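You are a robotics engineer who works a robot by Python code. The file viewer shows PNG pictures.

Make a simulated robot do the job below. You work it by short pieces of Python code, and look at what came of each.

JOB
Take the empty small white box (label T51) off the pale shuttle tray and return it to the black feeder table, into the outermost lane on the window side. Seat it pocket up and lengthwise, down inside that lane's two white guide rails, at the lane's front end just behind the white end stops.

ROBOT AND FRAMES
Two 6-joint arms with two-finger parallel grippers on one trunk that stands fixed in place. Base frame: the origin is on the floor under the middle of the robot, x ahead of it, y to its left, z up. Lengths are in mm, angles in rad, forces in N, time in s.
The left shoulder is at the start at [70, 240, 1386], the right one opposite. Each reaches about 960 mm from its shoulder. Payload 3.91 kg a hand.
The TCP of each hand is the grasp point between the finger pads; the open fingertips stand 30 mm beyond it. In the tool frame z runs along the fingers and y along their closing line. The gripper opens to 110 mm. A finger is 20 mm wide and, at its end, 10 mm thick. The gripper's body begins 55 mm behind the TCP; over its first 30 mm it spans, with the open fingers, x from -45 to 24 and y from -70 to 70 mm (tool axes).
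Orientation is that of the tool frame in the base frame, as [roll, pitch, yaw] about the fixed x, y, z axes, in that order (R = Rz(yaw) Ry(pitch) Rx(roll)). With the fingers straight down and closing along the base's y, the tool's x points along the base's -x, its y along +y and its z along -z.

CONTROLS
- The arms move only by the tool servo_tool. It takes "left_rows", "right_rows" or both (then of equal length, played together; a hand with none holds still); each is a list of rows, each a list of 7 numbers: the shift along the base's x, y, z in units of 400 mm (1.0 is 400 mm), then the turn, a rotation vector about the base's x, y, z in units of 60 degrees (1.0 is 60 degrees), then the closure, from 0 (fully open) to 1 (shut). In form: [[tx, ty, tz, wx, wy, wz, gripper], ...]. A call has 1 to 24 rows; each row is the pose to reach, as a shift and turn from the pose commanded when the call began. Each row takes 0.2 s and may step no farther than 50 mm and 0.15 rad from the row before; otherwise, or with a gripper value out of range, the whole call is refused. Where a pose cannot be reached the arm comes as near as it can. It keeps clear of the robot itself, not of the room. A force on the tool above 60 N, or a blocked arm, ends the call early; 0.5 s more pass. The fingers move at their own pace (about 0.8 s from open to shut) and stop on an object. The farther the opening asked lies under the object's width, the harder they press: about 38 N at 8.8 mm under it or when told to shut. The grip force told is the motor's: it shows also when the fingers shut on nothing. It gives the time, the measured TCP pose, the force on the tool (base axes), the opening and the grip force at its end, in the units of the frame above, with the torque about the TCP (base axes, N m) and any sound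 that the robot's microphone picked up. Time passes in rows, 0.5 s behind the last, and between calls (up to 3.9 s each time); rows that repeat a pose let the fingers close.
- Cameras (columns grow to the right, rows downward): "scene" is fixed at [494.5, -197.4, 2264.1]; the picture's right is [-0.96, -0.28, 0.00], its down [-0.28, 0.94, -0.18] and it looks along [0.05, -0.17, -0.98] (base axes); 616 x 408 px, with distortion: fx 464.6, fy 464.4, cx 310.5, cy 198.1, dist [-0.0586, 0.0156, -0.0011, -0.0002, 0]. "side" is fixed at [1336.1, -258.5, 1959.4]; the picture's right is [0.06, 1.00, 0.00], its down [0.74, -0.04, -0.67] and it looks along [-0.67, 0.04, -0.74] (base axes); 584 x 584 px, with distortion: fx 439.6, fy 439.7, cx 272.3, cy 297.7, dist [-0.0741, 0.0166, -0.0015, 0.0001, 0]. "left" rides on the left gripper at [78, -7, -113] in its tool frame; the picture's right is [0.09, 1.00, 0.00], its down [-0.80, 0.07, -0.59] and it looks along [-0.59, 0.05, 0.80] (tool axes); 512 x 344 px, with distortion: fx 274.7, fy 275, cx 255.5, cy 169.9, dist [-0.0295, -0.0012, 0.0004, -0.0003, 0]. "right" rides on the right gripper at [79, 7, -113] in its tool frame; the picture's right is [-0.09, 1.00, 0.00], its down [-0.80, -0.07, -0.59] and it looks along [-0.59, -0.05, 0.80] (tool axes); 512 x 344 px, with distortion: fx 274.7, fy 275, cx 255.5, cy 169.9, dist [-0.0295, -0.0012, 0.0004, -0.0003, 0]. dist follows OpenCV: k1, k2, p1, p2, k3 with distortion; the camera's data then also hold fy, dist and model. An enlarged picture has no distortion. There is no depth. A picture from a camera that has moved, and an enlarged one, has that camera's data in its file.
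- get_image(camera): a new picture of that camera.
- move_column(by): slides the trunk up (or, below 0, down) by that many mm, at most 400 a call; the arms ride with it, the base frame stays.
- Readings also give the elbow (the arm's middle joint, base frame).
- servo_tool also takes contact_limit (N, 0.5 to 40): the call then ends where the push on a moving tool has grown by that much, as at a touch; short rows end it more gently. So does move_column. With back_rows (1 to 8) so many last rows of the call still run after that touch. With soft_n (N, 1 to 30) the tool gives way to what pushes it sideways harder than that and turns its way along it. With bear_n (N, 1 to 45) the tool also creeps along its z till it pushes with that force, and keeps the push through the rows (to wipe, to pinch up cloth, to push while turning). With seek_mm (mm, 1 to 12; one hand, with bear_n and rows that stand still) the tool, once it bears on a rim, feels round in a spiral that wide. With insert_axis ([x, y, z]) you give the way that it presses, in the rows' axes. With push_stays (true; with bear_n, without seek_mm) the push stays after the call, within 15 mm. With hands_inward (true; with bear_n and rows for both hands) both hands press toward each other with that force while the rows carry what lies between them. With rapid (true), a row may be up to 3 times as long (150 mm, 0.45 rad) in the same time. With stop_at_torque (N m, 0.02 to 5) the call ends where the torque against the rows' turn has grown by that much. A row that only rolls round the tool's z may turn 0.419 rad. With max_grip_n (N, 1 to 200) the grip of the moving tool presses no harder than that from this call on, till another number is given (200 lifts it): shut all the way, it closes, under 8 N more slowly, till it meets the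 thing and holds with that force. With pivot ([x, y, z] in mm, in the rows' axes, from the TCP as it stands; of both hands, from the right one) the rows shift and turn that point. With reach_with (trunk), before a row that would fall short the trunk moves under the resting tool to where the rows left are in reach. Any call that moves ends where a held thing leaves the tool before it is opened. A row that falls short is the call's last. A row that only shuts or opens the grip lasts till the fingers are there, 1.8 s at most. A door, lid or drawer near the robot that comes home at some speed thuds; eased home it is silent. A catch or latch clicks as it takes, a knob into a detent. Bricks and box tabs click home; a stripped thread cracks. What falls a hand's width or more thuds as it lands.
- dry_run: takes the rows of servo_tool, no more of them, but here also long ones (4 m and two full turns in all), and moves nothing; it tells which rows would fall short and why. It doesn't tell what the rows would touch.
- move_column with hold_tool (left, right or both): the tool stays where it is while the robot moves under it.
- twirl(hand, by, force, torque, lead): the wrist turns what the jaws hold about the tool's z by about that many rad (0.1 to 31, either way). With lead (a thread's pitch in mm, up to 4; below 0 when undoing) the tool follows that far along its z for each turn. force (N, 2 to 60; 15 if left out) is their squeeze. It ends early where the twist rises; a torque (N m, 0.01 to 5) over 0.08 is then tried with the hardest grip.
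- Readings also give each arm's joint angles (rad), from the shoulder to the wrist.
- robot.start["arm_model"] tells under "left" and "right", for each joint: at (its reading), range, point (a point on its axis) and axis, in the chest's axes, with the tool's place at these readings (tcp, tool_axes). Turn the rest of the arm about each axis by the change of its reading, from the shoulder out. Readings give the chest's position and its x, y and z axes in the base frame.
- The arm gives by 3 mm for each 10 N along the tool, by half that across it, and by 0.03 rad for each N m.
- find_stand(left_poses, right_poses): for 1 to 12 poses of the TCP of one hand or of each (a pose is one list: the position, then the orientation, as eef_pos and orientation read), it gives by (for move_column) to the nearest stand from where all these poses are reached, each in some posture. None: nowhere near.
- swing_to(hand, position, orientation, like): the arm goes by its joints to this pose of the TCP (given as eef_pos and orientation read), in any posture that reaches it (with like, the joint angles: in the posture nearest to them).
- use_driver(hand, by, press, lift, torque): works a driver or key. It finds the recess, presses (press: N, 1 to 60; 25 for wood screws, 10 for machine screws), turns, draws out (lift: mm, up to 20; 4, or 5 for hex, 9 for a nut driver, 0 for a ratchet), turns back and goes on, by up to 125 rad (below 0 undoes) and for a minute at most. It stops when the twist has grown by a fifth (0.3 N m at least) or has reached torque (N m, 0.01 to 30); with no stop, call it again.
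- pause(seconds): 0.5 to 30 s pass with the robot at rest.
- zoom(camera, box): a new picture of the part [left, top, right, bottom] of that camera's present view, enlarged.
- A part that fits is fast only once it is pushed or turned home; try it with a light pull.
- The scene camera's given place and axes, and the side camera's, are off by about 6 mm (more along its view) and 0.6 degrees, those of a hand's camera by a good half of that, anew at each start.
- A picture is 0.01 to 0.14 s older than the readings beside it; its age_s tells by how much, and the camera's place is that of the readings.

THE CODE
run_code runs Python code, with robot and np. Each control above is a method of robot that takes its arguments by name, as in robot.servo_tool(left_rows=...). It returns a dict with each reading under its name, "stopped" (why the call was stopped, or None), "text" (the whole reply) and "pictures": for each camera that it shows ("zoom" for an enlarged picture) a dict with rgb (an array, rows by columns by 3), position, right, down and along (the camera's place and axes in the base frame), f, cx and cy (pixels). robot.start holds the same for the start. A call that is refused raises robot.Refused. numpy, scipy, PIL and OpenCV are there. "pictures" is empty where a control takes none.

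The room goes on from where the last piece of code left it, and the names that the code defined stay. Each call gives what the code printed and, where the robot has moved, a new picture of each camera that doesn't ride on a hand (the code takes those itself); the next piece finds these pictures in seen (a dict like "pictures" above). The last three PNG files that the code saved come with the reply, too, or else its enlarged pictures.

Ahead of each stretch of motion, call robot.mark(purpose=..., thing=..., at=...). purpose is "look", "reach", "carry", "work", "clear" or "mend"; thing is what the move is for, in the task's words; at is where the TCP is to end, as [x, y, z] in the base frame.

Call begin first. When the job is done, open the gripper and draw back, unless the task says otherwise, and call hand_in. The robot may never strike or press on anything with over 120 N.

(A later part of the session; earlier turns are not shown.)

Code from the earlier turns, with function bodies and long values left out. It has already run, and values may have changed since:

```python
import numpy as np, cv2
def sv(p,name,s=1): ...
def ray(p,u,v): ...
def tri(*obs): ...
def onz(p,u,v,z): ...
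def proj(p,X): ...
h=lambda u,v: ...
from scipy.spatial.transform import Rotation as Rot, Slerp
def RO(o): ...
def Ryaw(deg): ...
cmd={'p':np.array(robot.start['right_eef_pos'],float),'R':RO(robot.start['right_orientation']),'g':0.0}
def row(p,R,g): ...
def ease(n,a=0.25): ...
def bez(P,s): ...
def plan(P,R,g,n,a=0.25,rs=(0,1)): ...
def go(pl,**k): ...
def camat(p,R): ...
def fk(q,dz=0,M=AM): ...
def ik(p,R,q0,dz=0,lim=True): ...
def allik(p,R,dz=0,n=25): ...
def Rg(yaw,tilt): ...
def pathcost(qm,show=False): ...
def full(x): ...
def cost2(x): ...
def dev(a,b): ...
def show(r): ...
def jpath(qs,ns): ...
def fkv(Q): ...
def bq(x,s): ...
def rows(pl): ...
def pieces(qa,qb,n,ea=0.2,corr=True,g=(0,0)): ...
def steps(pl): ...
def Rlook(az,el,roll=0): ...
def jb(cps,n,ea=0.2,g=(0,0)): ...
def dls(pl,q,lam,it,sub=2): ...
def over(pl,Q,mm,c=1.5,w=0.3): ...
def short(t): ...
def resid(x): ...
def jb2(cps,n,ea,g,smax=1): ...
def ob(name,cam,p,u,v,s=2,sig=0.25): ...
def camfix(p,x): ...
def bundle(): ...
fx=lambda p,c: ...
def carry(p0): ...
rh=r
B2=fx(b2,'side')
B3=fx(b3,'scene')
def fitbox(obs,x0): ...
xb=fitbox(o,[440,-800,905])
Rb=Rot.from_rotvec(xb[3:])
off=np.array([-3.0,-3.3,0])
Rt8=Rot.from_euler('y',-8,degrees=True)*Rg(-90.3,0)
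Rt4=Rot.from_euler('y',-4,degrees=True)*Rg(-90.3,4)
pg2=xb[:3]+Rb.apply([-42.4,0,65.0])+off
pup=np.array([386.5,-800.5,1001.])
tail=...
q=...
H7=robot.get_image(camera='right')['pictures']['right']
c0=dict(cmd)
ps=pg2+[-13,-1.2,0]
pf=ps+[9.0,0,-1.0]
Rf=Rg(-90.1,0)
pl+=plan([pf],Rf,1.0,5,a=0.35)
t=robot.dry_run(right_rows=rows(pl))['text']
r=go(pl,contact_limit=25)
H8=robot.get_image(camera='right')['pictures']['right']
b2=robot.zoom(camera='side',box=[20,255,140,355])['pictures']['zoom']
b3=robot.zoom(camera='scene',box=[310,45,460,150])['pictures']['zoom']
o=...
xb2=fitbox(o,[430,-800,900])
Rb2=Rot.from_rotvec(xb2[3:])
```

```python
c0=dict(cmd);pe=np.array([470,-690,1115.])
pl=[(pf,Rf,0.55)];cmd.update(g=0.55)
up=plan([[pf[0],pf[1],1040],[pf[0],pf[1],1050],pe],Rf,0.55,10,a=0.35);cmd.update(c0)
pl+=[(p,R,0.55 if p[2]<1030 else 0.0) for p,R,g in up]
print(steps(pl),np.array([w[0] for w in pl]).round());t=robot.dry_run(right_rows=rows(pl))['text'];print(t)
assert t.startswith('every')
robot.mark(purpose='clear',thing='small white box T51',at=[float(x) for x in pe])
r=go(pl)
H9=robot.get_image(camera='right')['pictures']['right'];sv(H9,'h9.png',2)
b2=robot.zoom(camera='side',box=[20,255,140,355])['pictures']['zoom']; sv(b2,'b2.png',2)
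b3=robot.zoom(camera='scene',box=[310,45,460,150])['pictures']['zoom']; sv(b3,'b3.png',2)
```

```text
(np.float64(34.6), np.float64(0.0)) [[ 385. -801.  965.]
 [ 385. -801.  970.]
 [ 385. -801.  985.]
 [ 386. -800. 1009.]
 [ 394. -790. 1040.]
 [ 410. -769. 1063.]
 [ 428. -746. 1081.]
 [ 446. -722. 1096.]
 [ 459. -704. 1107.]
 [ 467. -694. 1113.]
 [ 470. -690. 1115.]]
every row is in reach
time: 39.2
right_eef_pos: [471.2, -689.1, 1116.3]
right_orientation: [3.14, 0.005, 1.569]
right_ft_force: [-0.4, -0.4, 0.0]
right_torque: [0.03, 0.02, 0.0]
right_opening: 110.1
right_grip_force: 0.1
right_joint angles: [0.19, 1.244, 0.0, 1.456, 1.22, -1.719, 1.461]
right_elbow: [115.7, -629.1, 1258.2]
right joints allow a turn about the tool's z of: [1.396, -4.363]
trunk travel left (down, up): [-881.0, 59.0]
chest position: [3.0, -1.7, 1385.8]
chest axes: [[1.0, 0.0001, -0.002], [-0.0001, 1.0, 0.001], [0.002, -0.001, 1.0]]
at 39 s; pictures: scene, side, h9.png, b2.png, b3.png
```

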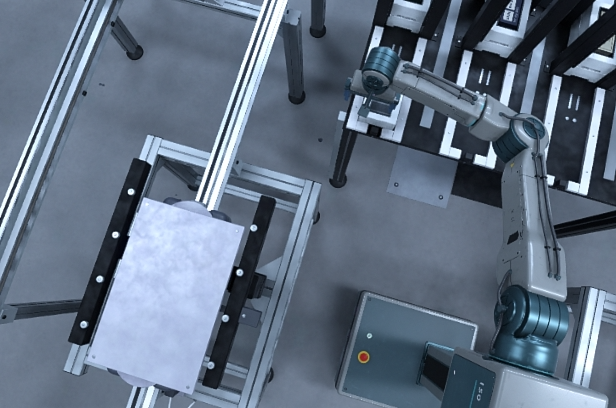

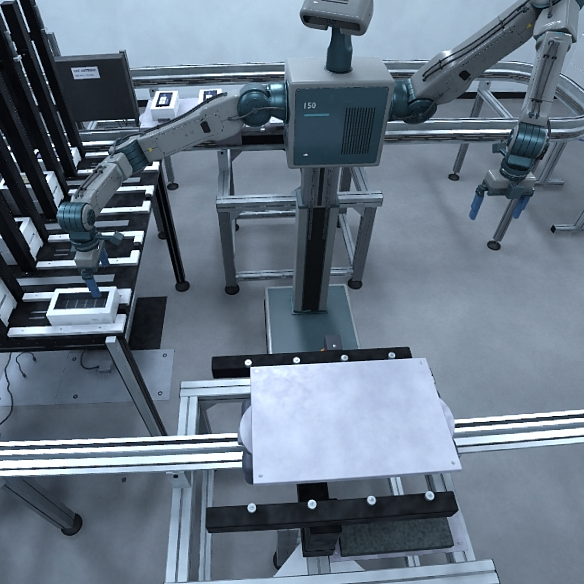

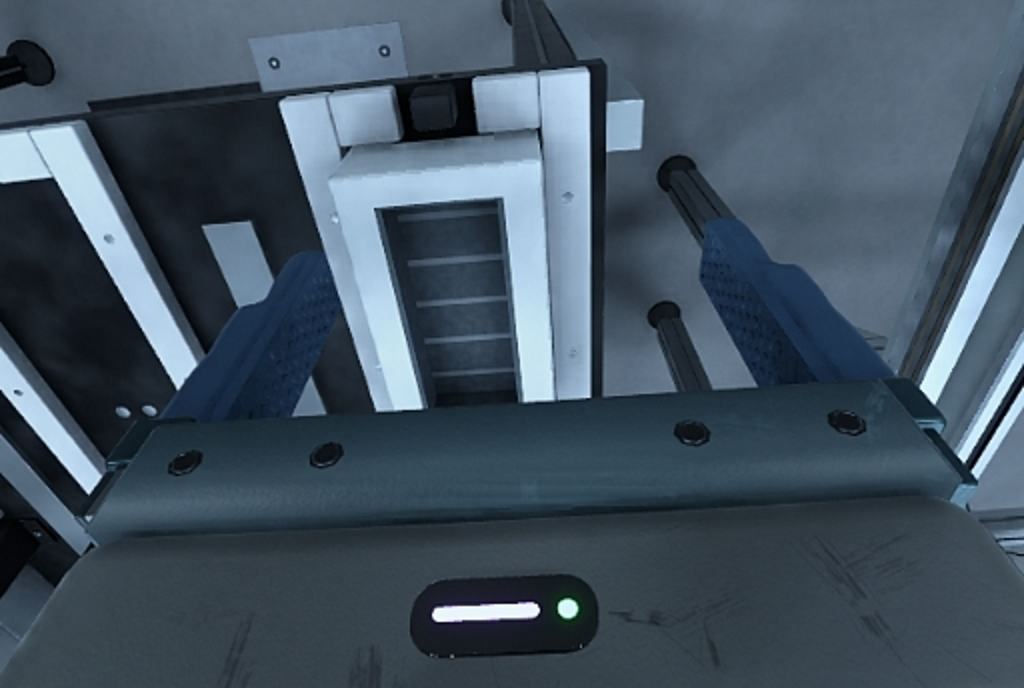

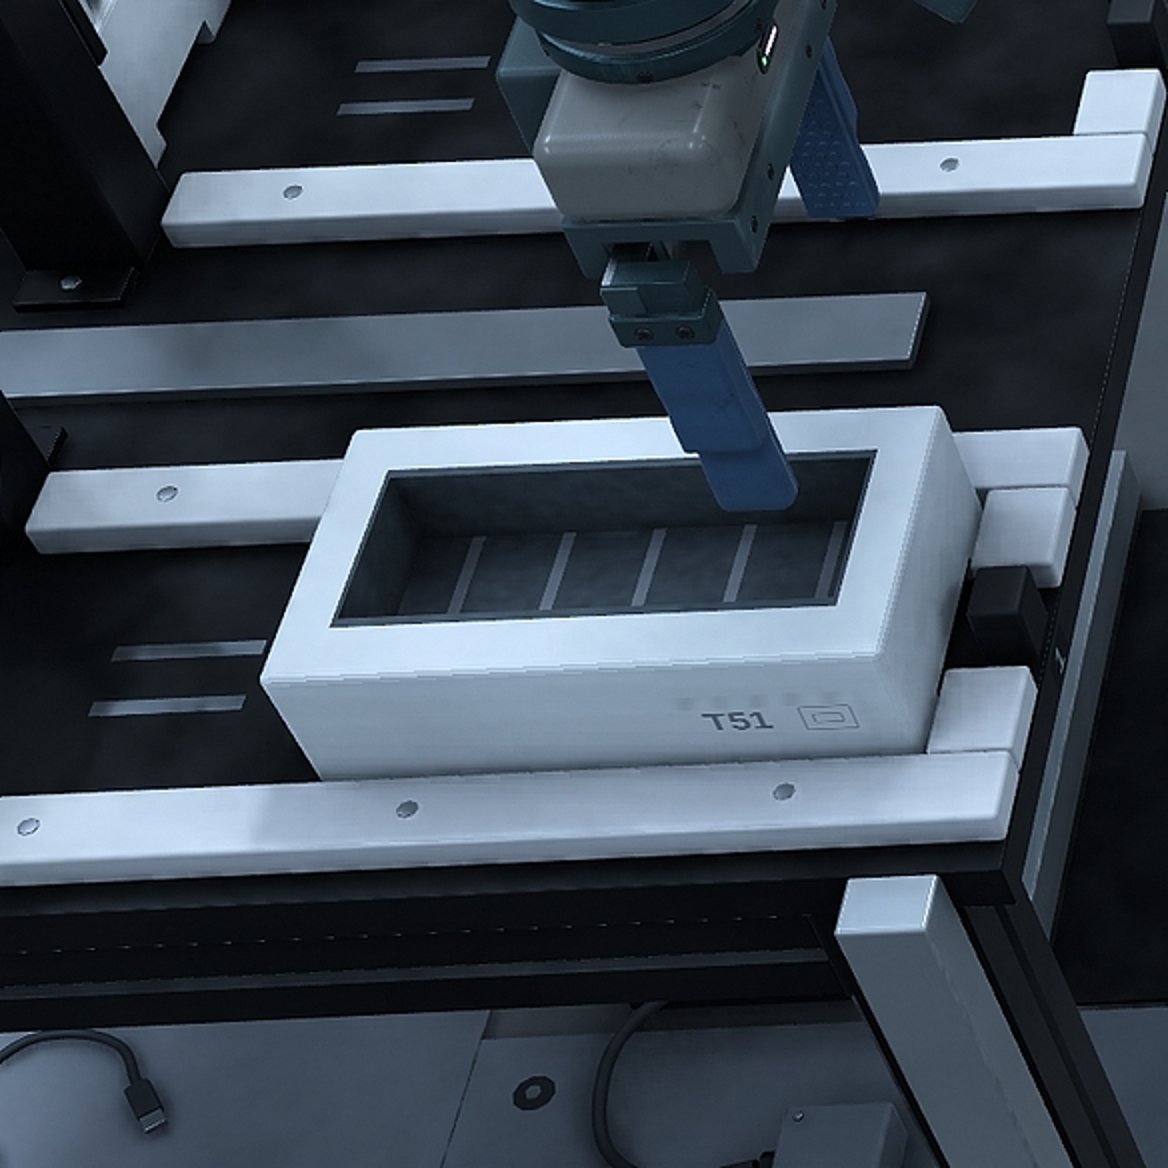

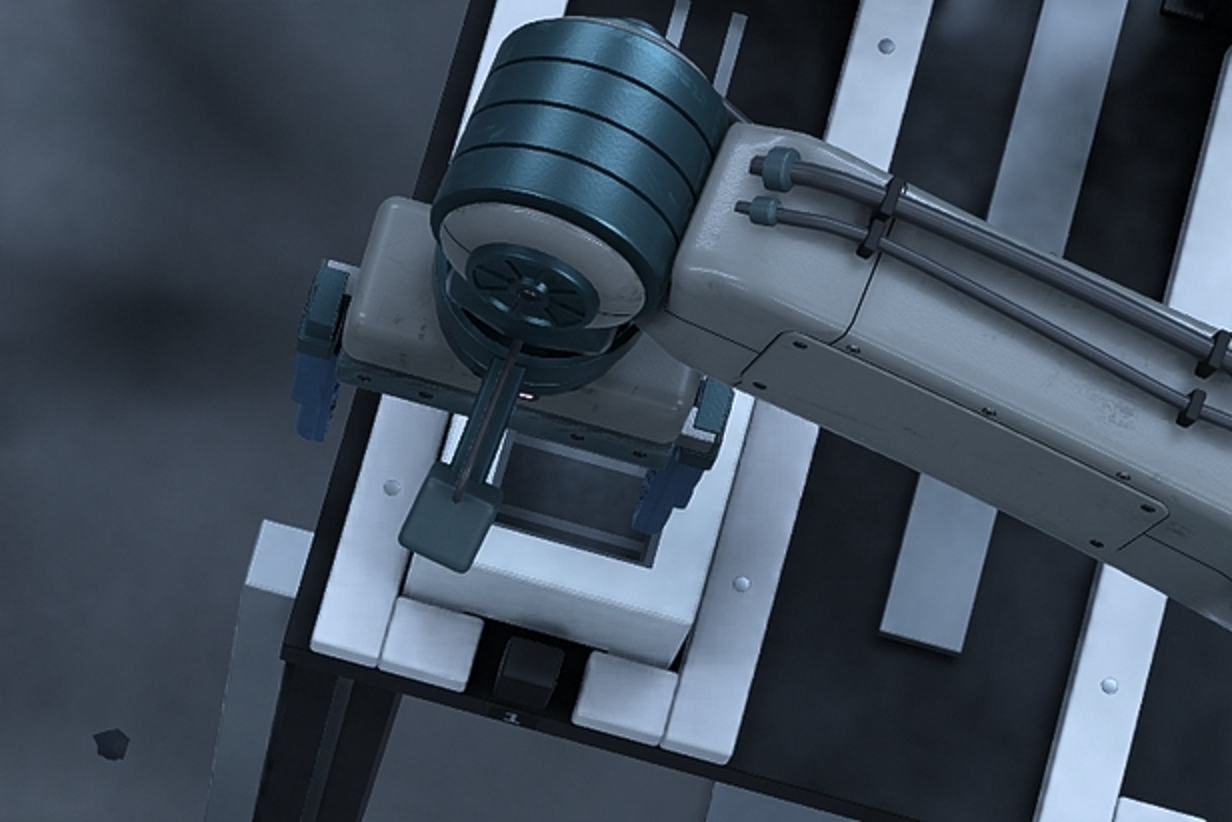

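Request:
hand_in()

```text
Handed in.
```

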